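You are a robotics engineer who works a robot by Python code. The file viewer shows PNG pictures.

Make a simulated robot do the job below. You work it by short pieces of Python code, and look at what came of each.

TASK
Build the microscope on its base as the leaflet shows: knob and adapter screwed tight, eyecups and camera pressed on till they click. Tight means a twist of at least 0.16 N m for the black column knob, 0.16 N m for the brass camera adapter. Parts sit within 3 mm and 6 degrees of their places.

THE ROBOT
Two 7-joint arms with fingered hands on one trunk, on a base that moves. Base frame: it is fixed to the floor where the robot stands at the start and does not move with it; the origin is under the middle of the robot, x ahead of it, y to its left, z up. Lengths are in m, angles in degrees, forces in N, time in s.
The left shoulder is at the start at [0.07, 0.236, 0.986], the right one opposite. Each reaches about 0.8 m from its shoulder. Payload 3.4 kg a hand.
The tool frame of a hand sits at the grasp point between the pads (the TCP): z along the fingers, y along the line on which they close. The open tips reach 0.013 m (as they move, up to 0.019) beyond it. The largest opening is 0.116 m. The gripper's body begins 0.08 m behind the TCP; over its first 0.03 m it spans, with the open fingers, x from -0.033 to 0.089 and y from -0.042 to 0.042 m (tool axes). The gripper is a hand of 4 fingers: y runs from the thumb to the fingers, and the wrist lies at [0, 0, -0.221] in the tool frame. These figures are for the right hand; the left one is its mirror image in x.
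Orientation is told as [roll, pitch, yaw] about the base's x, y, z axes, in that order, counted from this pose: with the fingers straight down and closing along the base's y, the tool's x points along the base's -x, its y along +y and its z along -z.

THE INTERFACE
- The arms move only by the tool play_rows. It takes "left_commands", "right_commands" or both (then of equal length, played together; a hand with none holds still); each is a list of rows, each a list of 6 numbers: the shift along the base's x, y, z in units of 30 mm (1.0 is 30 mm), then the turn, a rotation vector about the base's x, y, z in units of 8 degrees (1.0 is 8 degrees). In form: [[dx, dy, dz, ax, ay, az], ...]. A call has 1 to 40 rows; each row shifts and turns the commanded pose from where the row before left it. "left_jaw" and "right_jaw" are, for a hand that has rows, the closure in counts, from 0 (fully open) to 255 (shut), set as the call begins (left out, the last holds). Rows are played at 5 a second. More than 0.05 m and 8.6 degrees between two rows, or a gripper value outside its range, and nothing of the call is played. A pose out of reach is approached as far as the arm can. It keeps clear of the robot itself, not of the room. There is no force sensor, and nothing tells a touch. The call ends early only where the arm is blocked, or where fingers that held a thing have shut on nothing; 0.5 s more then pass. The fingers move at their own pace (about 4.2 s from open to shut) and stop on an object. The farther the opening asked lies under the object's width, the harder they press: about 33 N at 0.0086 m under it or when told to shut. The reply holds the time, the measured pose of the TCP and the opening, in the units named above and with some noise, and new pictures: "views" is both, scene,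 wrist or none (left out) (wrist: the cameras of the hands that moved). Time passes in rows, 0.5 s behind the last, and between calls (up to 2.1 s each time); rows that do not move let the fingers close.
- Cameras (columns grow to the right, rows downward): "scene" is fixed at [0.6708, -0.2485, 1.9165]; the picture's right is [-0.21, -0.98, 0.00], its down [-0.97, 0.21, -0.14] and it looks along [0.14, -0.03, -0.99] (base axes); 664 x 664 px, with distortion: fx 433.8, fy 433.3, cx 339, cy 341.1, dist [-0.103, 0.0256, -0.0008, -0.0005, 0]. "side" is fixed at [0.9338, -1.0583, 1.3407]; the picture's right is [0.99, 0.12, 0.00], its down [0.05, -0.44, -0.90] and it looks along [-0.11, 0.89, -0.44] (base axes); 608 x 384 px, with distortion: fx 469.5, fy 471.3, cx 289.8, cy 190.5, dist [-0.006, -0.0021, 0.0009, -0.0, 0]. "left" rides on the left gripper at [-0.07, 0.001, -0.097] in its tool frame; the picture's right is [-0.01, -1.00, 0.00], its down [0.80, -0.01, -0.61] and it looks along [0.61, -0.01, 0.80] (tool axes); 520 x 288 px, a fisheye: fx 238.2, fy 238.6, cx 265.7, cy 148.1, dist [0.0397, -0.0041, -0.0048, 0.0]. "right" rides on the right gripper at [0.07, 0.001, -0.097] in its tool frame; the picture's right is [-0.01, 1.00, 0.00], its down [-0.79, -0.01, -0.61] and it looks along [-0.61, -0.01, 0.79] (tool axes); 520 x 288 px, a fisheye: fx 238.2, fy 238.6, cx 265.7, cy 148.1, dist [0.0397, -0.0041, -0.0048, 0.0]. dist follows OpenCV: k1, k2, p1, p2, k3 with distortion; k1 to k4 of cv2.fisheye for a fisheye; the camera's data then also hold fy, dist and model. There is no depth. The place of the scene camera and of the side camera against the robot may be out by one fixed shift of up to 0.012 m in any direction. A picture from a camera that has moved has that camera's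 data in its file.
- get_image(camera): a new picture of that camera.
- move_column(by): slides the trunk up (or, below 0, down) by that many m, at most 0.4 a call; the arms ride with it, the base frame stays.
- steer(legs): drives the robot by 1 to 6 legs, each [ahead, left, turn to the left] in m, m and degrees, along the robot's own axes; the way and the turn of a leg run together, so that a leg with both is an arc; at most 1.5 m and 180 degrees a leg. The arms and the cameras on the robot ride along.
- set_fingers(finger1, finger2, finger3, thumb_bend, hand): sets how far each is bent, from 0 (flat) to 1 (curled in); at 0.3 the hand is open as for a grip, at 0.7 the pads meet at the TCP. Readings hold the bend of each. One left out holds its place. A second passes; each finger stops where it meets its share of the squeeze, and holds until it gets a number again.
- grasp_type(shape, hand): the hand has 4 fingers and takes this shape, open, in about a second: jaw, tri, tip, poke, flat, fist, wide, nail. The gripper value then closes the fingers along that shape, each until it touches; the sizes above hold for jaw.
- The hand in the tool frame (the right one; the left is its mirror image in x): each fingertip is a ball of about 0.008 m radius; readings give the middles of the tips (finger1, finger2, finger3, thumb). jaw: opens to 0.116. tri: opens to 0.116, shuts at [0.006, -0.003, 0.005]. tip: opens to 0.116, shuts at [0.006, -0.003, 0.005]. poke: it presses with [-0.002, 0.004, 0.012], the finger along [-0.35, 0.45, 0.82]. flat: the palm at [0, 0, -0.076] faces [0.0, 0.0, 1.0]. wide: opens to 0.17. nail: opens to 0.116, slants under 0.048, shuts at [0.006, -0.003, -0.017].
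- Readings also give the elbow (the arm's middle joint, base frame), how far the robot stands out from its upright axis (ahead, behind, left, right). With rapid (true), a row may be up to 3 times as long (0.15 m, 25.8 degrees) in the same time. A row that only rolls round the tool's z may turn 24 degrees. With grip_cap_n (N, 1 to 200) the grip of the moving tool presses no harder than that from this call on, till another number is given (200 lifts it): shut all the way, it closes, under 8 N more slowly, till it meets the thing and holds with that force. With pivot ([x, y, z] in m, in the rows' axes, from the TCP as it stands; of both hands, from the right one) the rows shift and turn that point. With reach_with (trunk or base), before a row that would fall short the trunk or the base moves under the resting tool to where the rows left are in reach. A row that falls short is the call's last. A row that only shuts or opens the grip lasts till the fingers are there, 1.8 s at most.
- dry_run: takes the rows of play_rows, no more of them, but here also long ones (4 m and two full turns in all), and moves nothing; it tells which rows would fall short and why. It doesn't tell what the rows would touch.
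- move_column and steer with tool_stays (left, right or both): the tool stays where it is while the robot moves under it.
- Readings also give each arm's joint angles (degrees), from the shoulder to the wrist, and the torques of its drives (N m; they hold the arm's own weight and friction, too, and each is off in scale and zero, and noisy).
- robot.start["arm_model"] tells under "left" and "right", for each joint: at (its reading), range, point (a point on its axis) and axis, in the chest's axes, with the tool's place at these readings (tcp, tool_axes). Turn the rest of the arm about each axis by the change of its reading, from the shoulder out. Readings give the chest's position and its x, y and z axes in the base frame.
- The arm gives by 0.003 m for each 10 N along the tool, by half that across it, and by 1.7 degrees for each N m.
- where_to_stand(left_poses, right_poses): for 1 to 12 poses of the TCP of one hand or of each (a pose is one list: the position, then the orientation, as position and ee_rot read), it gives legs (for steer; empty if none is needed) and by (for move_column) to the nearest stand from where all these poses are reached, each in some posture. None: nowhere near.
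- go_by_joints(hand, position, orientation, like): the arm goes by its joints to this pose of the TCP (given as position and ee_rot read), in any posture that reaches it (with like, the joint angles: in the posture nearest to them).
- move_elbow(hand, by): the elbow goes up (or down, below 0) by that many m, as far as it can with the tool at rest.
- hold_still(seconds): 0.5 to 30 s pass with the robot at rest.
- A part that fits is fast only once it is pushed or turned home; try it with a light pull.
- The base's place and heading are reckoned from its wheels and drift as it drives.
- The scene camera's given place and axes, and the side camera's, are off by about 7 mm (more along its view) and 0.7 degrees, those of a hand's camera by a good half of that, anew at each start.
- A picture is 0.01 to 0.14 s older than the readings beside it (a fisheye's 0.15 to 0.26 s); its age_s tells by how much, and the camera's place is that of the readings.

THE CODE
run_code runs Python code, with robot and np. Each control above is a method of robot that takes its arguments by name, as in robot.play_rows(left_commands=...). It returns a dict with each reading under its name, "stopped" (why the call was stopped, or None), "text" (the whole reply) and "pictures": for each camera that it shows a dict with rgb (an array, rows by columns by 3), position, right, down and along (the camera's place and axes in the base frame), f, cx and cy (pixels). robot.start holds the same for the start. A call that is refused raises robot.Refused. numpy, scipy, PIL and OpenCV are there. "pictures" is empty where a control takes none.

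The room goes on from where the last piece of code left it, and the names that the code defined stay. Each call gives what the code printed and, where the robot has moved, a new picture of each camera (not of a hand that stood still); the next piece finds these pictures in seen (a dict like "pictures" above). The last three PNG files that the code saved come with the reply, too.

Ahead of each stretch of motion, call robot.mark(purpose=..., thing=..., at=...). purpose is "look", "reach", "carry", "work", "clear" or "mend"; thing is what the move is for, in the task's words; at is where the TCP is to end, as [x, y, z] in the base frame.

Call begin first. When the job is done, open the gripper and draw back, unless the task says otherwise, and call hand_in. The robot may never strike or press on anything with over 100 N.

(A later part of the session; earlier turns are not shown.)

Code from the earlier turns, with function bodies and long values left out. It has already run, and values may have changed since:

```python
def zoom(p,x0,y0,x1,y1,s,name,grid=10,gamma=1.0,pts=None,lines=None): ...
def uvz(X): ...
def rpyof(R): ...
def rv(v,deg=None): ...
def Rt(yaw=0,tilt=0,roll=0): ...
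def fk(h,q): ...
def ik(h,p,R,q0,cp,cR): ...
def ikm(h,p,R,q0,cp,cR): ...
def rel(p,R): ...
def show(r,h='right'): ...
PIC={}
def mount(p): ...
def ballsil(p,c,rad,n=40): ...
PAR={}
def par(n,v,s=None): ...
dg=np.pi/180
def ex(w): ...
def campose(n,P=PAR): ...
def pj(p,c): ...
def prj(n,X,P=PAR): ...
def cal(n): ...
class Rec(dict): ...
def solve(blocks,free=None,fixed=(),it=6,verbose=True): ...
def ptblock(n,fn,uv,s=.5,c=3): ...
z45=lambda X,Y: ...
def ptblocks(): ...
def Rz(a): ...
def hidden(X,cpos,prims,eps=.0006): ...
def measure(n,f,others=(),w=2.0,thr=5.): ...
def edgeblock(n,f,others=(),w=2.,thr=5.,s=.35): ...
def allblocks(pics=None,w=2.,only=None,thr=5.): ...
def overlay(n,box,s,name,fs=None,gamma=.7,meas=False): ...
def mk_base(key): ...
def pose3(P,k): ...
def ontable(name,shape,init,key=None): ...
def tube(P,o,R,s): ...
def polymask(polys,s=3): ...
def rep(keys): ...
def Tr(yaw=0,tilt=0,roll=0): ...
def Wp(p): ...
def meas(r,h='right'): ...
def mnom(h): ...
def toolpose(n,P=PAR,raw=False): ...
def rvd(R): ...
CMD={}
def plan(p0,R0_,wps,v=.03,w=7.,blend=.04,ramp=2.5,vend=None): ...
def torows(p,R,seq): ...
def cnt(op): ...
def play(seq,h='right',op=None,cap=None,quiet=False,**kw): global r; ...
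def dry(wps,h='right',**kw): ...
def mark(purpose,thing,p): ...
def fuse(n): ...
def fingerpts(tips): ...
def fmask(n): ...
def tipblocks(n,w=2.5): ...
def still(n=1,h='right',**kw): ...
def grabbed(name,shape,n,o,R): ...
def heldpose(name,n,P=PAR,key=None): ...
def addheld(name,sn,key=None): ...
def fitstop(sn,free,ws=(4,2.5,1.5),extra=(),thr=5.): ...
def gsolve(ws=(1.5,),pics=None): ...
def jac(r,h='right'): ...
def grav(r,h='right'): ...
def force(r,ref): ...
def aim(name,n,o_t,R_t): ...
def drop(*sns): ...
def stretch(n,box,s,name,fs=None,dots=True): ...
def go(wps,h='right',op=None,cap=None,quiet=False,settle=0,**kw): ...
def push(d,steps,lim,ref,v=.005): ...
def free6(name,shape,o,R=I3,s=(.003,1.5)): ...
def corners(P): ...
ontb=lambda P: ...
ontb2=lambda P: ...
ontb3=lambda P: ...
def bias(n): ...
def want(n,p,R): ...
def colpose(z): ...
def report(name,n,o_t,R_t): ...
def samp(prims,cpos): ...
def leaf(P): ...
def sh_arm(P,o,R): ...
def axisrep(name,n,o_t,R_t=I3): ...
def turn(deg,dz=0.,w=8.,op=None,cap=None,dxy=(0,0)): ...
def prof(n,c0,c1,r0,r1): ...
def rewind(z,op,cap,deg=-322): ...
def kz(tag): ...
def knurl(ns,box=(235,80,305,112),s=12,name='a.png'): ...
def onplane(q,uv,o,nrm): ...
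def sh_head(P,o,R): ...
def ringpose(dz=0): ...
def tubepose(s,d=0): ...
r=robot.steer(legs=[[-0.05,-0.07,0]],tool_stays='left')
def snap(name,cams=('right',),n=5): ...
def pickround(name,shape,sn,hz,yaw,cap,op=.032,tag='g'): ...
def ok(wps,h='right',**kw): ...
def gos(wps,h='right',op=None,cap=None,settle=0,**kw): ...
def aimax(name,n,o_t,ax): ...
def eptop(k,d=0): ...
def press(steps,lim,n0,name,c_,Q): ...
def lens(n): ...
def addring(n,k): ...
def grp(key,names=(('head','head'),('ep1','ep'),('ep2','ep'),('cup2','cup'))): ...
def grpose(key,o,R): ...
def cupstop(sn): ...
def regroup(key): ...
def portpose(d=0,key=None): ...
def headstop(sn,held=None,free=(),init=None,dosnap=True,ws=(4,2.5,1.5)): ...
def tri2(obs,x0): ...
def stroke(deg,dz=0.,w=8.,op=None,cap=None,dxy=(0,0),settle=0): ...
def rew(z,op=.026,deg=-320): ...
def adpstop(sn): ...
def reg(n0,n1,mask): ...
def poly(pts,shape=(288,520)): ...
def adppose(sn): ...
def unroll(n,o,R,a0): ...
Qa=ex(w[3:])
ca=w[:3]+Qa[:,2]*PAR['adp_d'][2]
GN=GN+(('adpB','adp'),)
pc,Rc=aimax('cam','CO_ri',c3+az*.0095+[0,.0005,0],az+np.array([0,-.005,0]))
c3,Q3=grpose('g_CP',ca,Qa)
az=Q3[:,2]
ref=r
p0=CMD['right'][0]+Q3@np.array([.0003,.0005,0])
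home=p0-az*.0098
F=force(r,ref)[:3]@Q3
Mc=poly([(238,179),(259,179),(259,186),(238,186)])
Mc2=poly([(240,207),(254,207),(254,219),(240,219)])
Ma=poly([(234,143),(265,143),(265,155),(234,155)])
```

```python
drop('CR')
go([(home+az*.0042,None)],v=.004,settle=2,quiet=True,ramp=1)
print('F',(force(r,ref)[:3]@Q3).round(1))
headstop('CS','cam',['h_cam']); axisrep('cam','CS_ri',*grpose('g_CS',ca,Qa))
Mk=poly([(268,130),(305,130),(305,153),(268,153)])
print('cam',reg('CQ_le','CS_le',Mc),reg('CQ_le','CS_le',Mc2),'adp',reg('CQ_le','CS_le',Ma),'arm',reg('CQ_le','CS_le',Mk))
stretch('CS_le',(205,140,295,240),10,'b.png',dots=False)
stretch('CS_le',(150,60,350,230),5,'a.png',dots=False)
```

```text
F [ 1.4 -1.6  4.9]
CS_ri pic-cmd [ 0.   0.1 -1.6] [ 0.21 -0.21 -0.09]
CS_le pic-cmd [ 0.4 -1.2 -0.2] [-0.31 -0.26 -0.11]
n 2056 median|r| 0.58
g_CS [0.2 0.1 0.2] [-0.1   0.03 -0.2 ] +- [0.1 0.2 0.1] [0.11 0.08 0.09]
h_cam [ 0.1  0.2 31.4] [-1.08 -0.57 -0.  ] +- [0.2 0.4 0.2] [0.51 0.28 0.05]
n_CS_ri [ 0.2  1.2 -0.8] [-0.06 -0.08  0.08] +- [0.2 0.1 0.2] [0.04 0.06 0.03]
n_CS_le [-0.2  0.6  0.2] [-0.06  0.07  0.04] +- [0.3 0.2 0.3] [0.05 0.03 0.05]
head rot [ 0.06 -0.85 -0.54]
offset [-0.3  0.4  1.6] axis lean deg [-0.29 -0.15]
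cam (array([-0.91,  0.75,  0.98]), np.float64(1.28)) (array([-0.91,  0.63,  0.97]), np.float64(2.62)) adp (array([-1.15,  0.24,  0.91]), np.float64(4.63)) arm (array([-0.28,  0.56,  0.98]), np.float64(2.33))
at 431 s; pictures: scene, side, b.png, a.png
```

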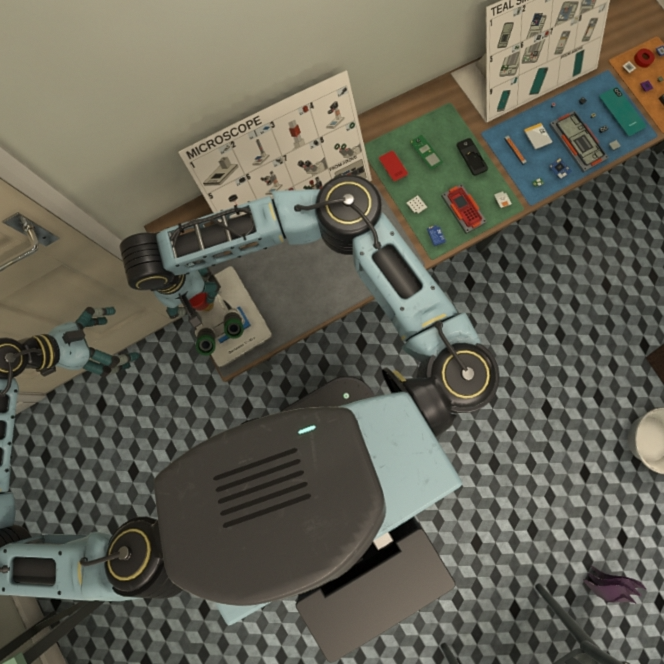

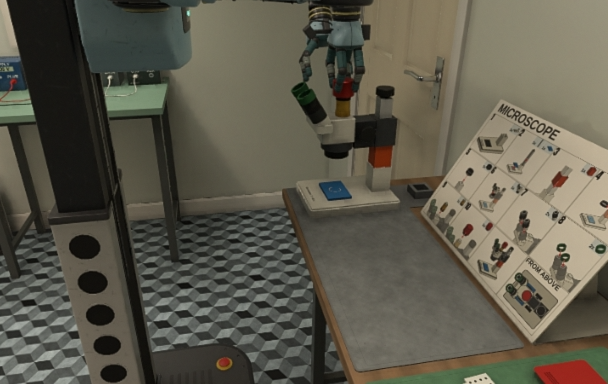

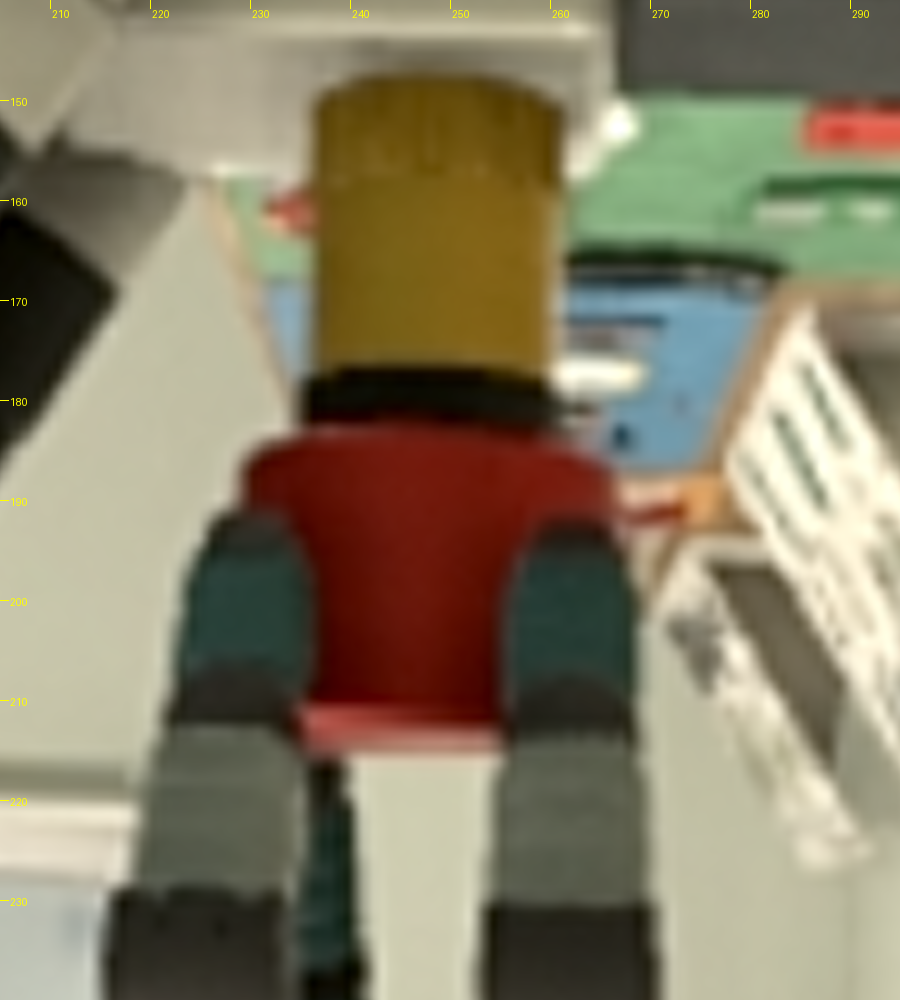

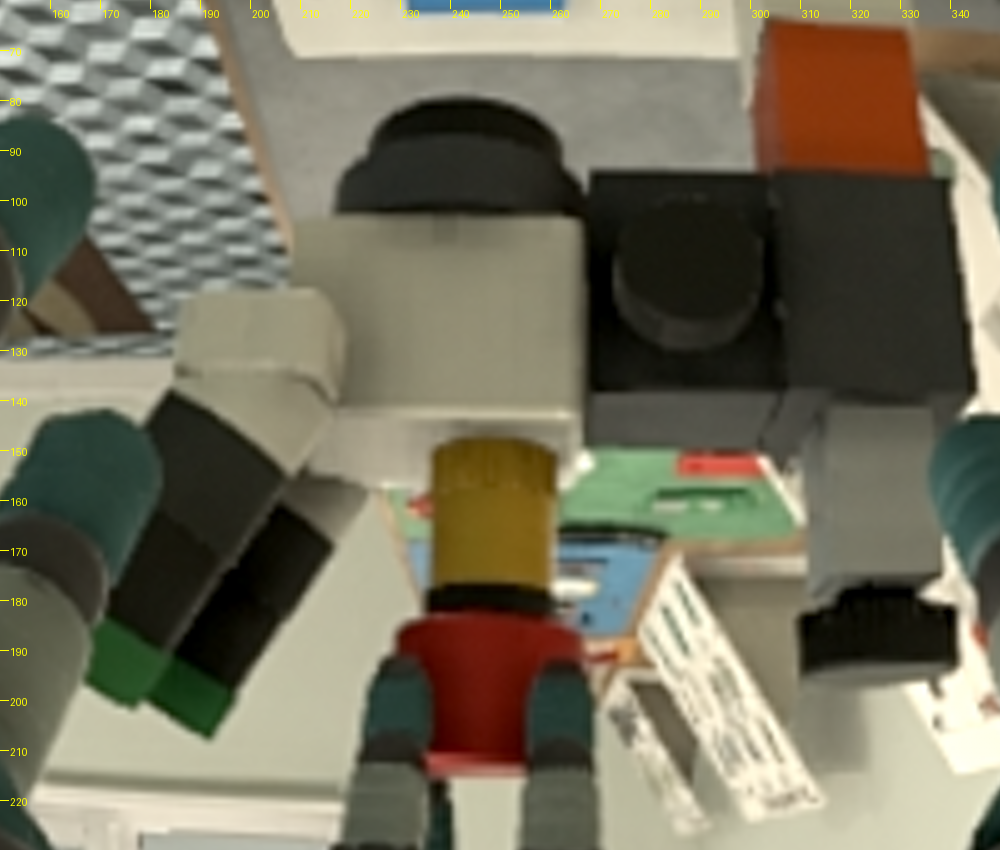

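```python
drop('CS')
go([(home+az*.0058,None)],v=.004,settle=2,quiet=True,ramp=1)
print('F',(force(r,ref)[:3]@Q3).round(1))
headstop('CT','cam',['h_cam']); axisrep('cam','CT_ri',*grpose('g_CT',ca,Qa))
def edges(n):
    g=PIC[n]['rgbf'][:,245:251].mean(1); out=[]
    for sig,a,b,sg in((g[:,2],144,152,-1),(g[:,0],172,181,-1),(g[:,0],179,187,1),(g[:,1],212,221,1)):
        d=np.diff(sig)*sg; j=a+np.argmax(d[a:b]); out.append(j+.5+.5*(d[j-1]-d[j+1])/(d[j-1]-2*d[j]+d[j+1]))
    out=np.array(out); print(n,out.round(2),(out[1:]-out[0]).round(2))
for s in('CQ','CR','CS','CT'): edges(s+'_le')
stretch('CT_le',(150,60,350,230),5,'a.png',dots=False)
```

```text
F [ 0.8 -1.3 10. ]
CT_ri pic-cmd [-0.2  0.2 -2.8] [ 0.21 -0.21 -0.16]
CT_le pic-cmd [ 0.6 -1.3 -0.4] [-0.32 -0.25 -0.11]
n 2067 median|r| 0.58
g_CT [ 0.2 -0.   0.3] [-0.14 -0.02 -0.33] +- [0.1 0.2 0.1] [0.11 0.08 0.09]
h_cam [ 0.1  0.3 31.5] [-1.43 -0.71 -0.  ] +- [0.2 0.3 0.2] [0.49 0.29 0.05]
n_CT_ri [ 0.3  0.9 -0.8] [-0.02 -0.09  0.07] +- [0.2 0.1 0.2] [0.04 0.07 0.03]
n_CT_le [-0.3  0.4  0.1] [-0.06  0.05  0.04] +- [0.3 0.2 0.3] [0.05 0.03 0.05]
head rot [ 0.03 -0.9  -0.67]
offset [-0.4  0.3  1.9] axis lean deg [-0.39 -0.57]
CQ_le [146.43 175.6  181.55 215.31] [29.17 35.12 68.87]
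CR_le [146.34 175.33 181.45 215.01] [28.98 35.1  68.66]
CS_le [147.43 176.45 182.5  215.47] [29.03 35.07 68.05]
CT_le [147.48 176.47 182.63 215.59] [28.99 35.15 68.11]
at 432 s; pictures: scene, side, a.png
```

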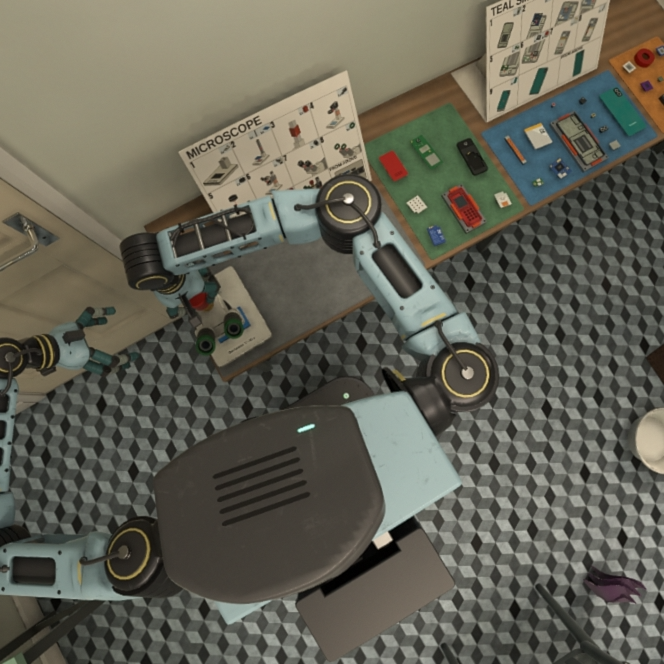

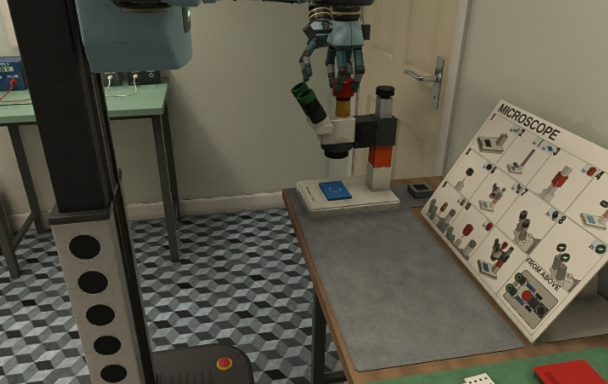

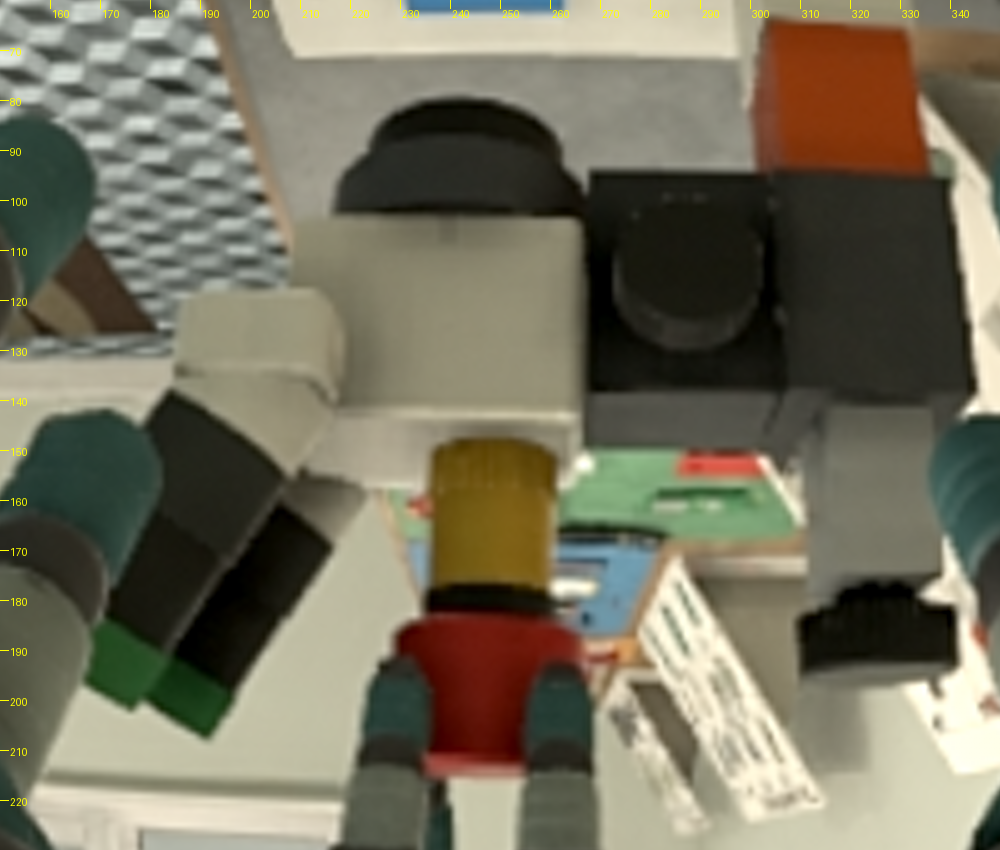

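```python
drop('CT')
pe=np.array([.11,-.27,1.17])
go([(home+az*.0005,None)],v=.004,quiet=True,ramp=1); print('F',(force(r,ref)[:3]@Q3).round(1))
mark('clear','red camera',pe)
still(1,op=.056)
gos([(home+az*.075,None,.015),(pe,Tr(0))],op=.09,blend=.03,settle=3)
free6('camB','cam',ca+Qa[:,2]*.001,Qa); GN=GN+(('camB','cam'),)
headstop('CU')
stretch('CU_le',(140,0,400,240),4.5,'a.png',dots=False)
zoom(PIC['CU_si'],270,55,450,225,6,'b.png')
zoom(PIC['CU_sc'],150,220,300,385,6,'c.png')
print(r['left_width'],r['right_width'])
```

```text
F [ 1.3 -1.2 -4. ]
t 433.8 n 1 stop None cmd [ 0.123  -0.099   1.0846] err [ 0.8 -0.8 -1.2] [-0.  -0.1 -0.2] w 0.0566
   q [88.7, 5.0, -91.7, 81.5, 88.2, -88.7, -14.1] tau [13.39, -0.49, 6.17, 0.03, 0.01, -0.04, -0.02] cz 1.3249
t 437.1 n 16 stop None cmd [ 0.11 -0.27  1.17] err [ 0.   1.5 -2.1] [-0.   0.  -0.2] w 0.0887
   q [95.1, 39.1, -84.0, 107.3, 96.5, -97.4, -22.0] tau [12.56, -0.43, 6.13, -0.49, 0.01, -0.11, 0.05] cz 1.3246
CU_ri pic-cmd [-0.3  1.1 -1.4] [ 0.06 -0.04 -0.17]
CU_le pic-cmd [ 0.2 -1.5 -0.6] [-0.31 -0.26 -0.11]
n 2604 median|r| 0.59
g_CU [ 0.  -0.4 -0.1] [-0.16 -0.02 -0.42] +- [0.1 0.2 0.1] [0.09 0.06 0.07]
n_CU_ri [ 0.  -0.5 -0.5] [ 0.01 -0.1   0.03] +- [0.2 0.3 0.3] [0.05 0.04 0.04]
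n_CU_le [-0.1  0.3  0.6] [-0.04  0.09  0.02] +- [0.3 0.2 0.3] [0.05 0.03 0.05]
head rot [ 0.01 -0.89 -0.76]
0.0896 0.0887
at 437 s; pictures: scene, right, side, a.png, b.png, c.png
```

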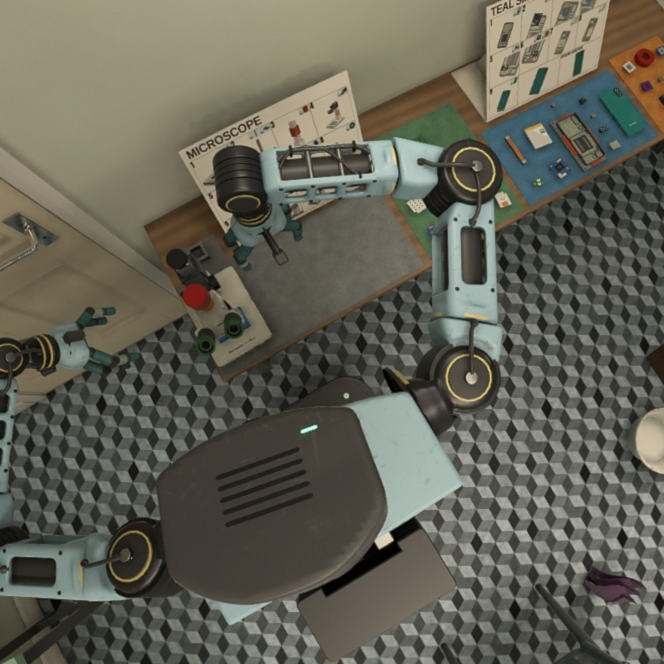

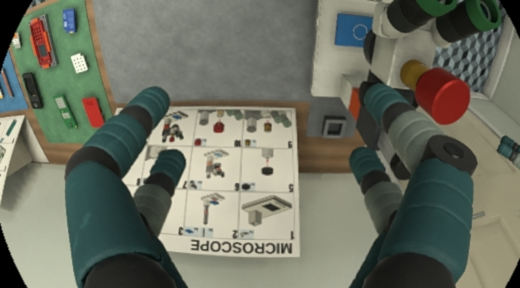

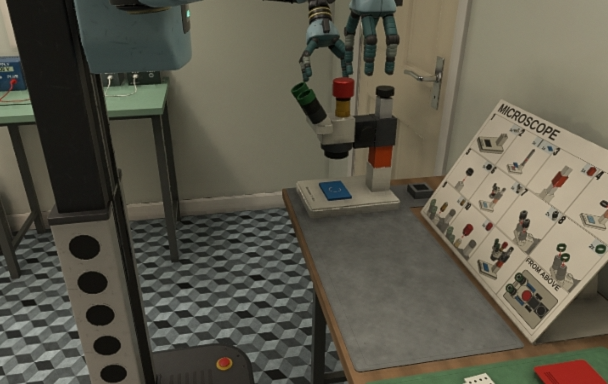

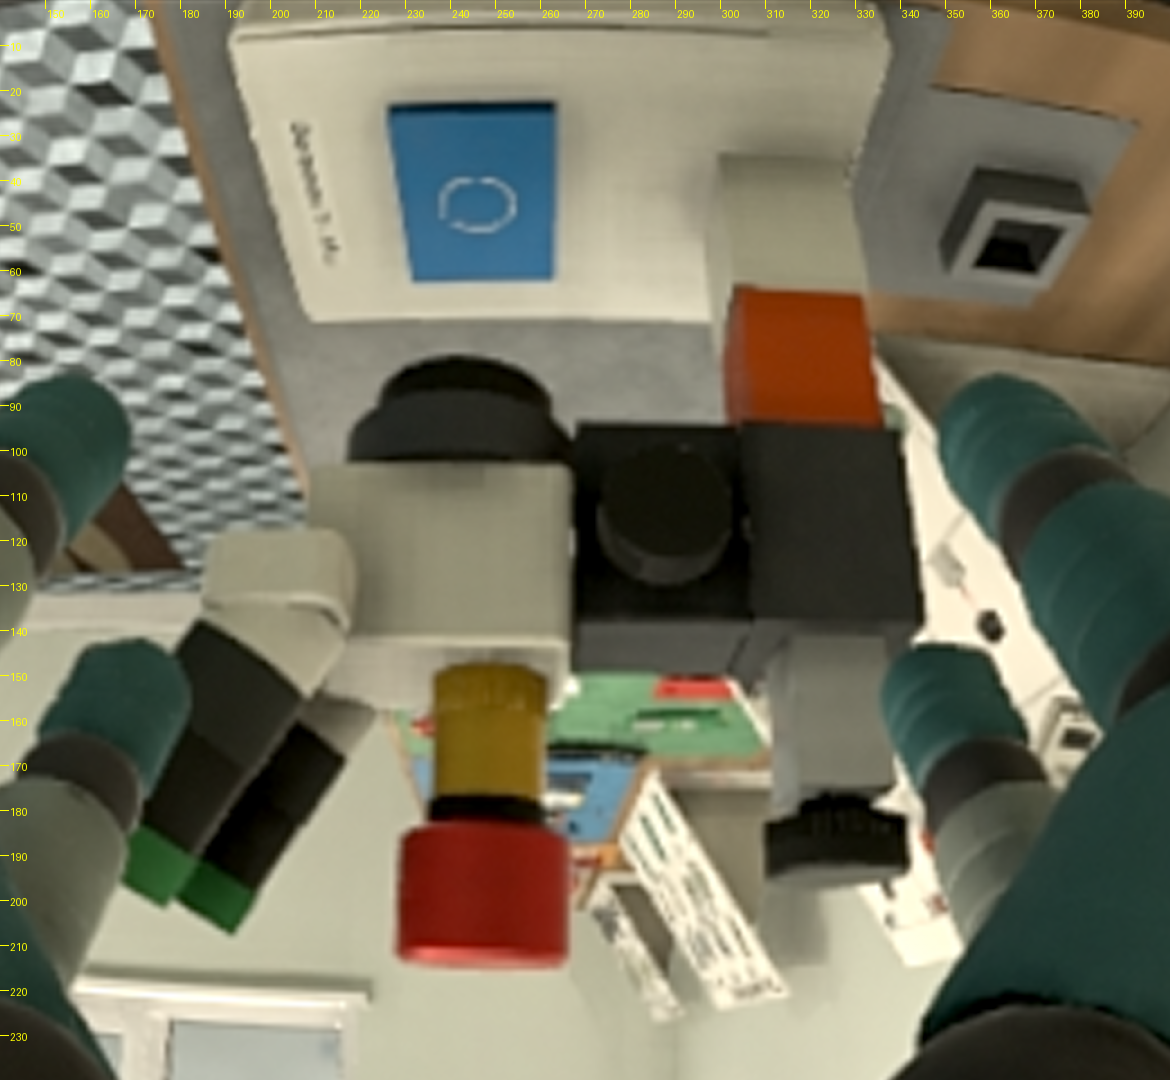

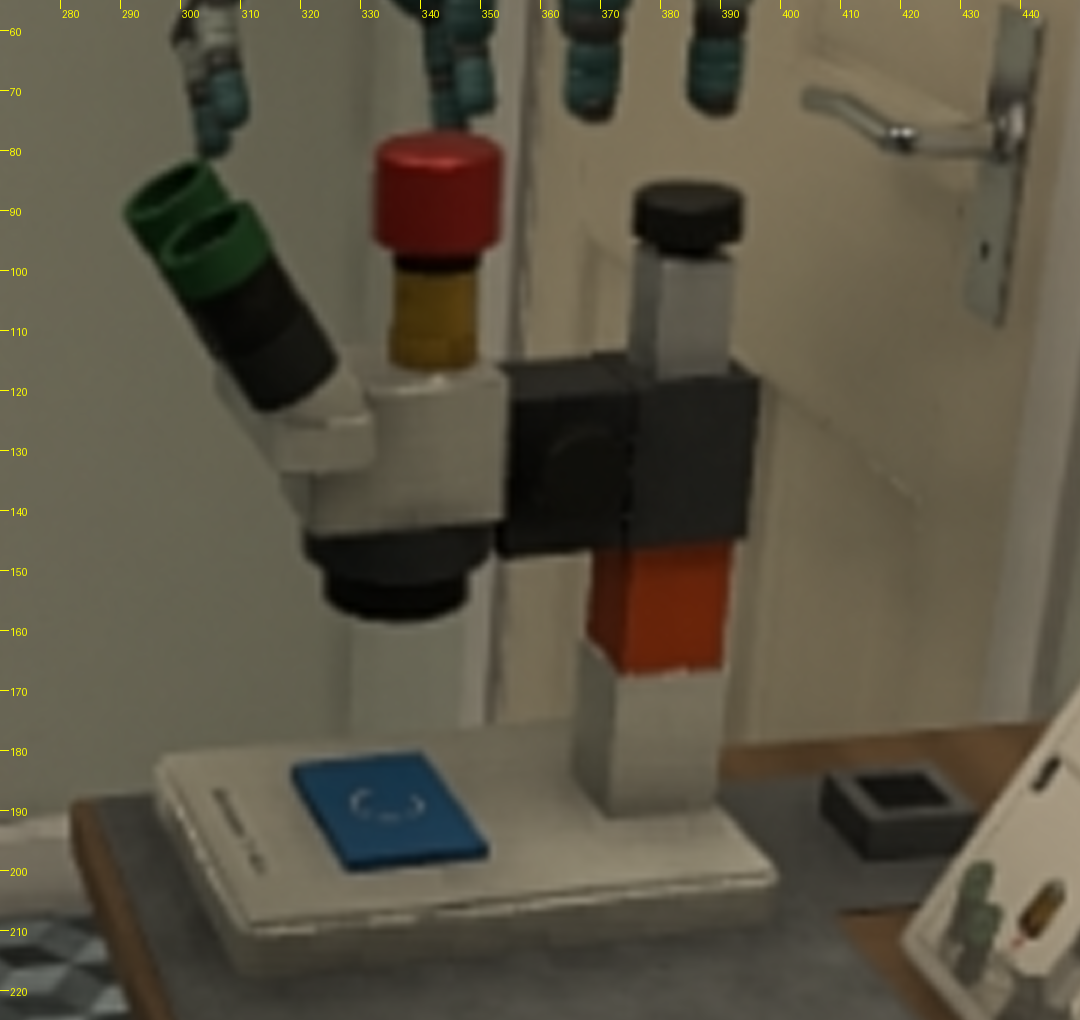

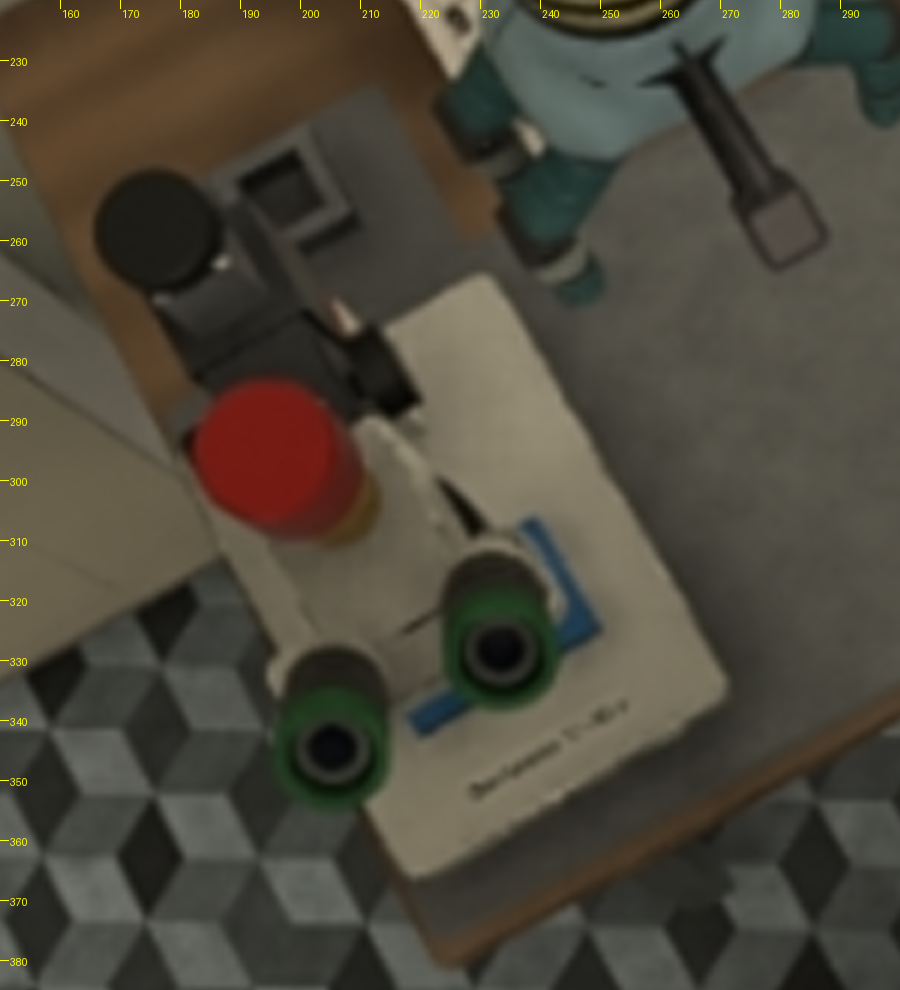

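```python
print('base',PAR['base'])
for k in('w_col','w_collar','w_arm','w_knob','w_head','w_ep1','w_ep2','w_cup1','w_cup2','w_adpB'): print(k,PAR[k][:3].round(4),(PAR[k][3:]/dg).round(2))
print(PAR['plateC'],PAR['plate_d'],PAR['base_d'])
edges('CU_le')
stretch('CU_si',(270,55,450,225),6,'a.png')
zoom(PIC['CT_si'],415,90,608,345,5,'b.png',gamma=.8)
stretch('CU_ri',(300,0,520,160),5,'c.png')
```

```text
base [ 0.223  -0.0987 -0.0083]
w_col [ 0.2232 -0.0987  0.8248] [ 0.02 -0.2  -0.92]
w_collar [ 0.2223 -0.0986  0.8871] [ 0.13  0.58 -0.51]
w_arm [ 0.2227 -0.0988  0.9425] [ 0.28 -0.43 -0.5 ]
w_knob [ 0.2225 -0.0989  1.0529] [-0.12 -1.72 -0.  ]
w_head [ 0.1131 -0.0982  0.9219] [ 0.17 -0.88 -0.34]
w_ep1 [ 0.0594 -0.1299  1.0246] [ -0.05 -31.01  -0.36]
w_ep2 [ 0.0603 -0.0666  1.025 ] [ -0.28 -31.63  -0.5 ]
w_cup1 [ 0.0355 -0.0663  1.0652] [ -0.28 -31.63  -0.5 ]
w_cup2 [ 0.0349 -0.13    1.0657] [  0.65 -31.16  -0.14]
w_adpB [ 0.1241 -0.0983  1.0162] [ 0.17 -0.88 -0.34]
[ 0.1129 -0.0981 -0.0084 -0.0024] [0.0292 0.0451 0.0082] [ 0.021   0.0845  0.0231  0.0147 -0.1102  0.0286  0.0445 -0.0825  0.105   0.08  ]
CU_le [147.1  176.39 182.46 215.42] [29.29 35.35 68.32]
at 437 s; pictures: a.png, b.png, c.png
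```

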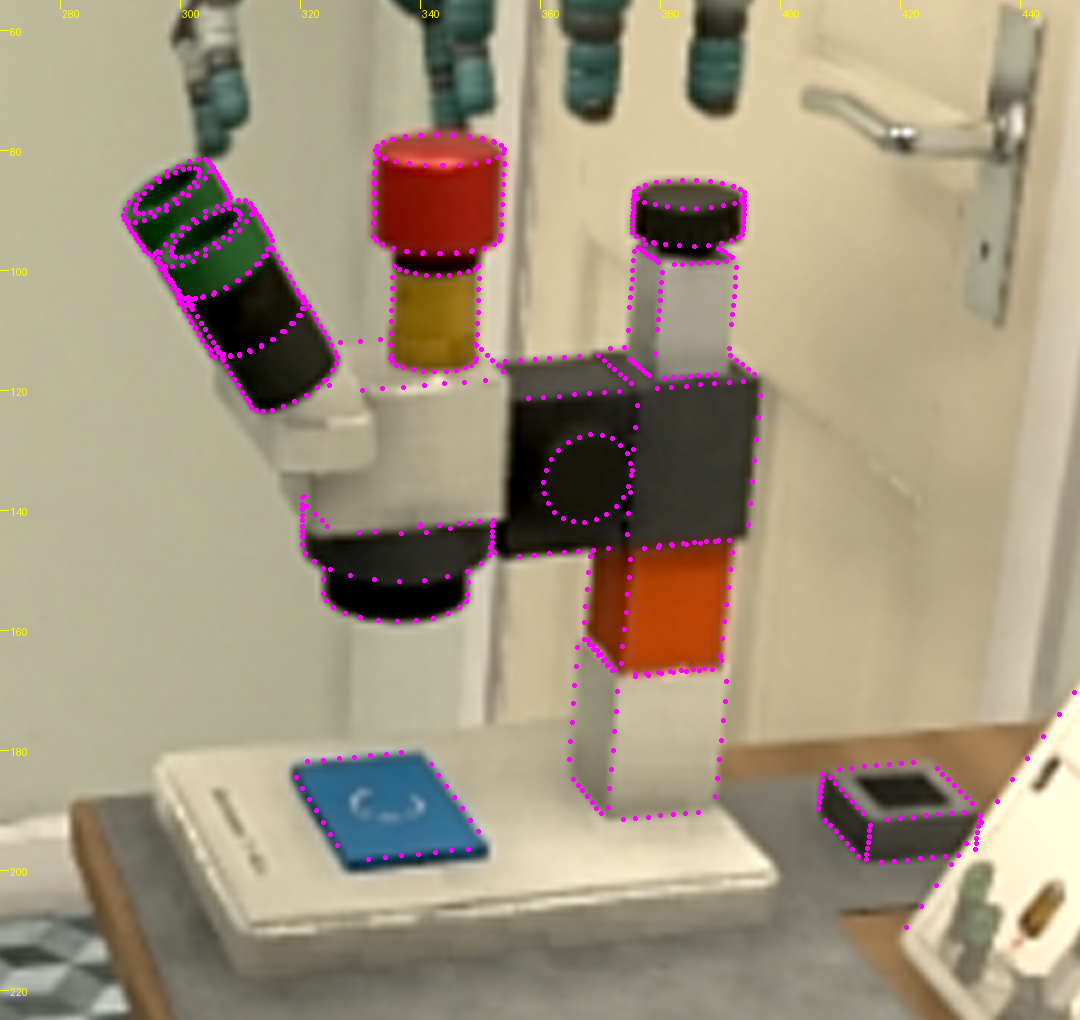

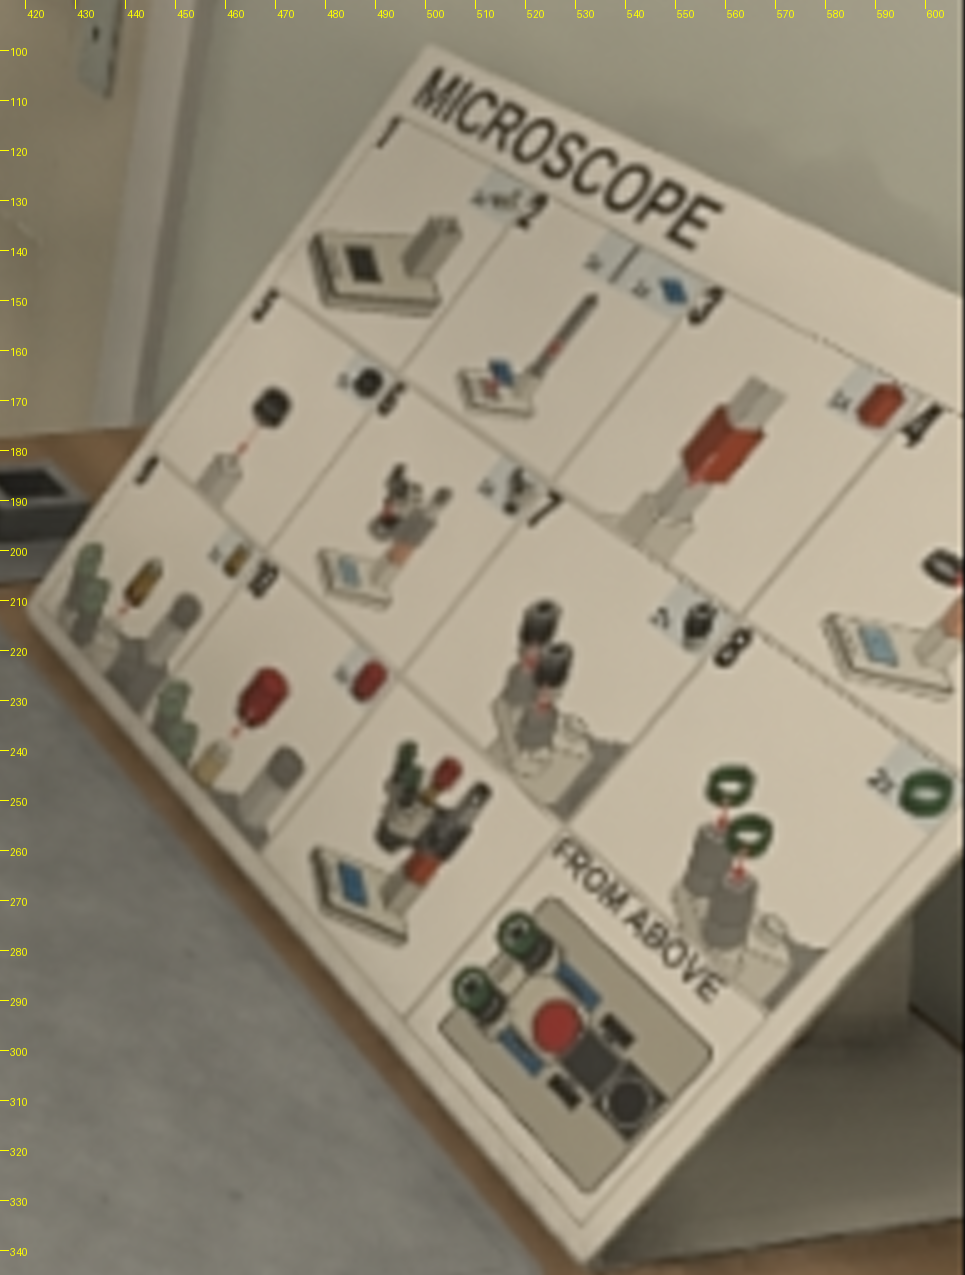

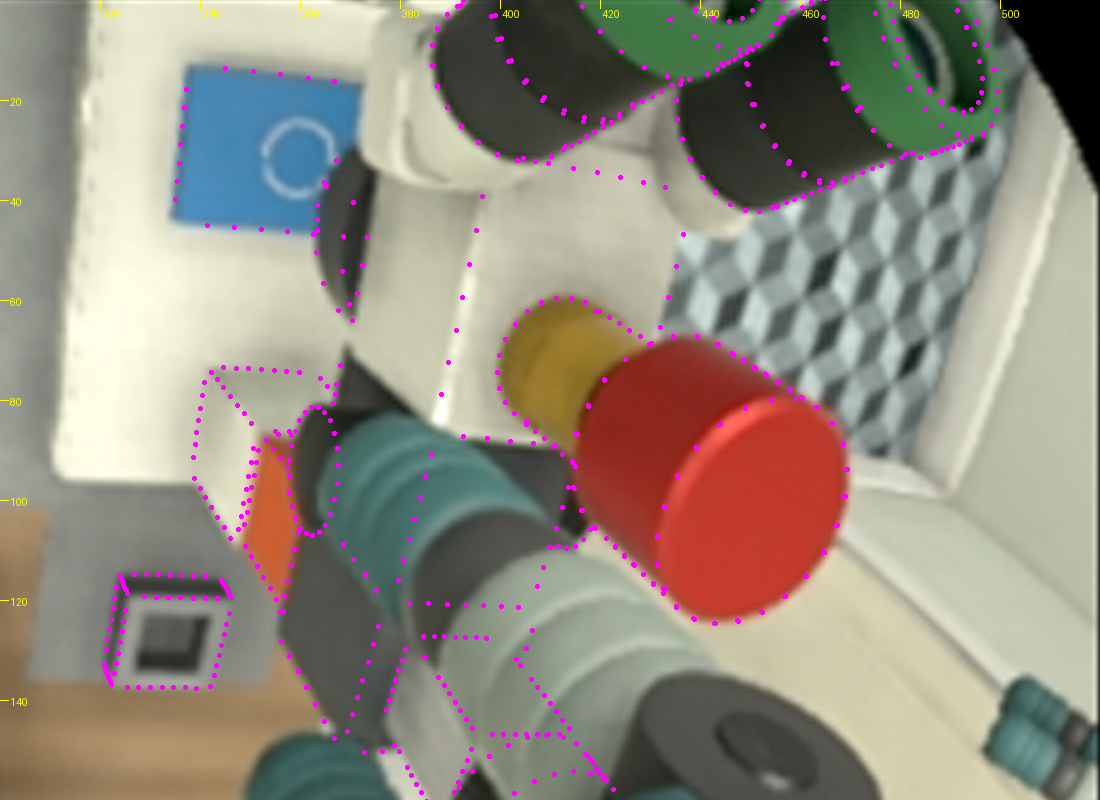

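Request:
hand_in()

```text
Handed in.
```

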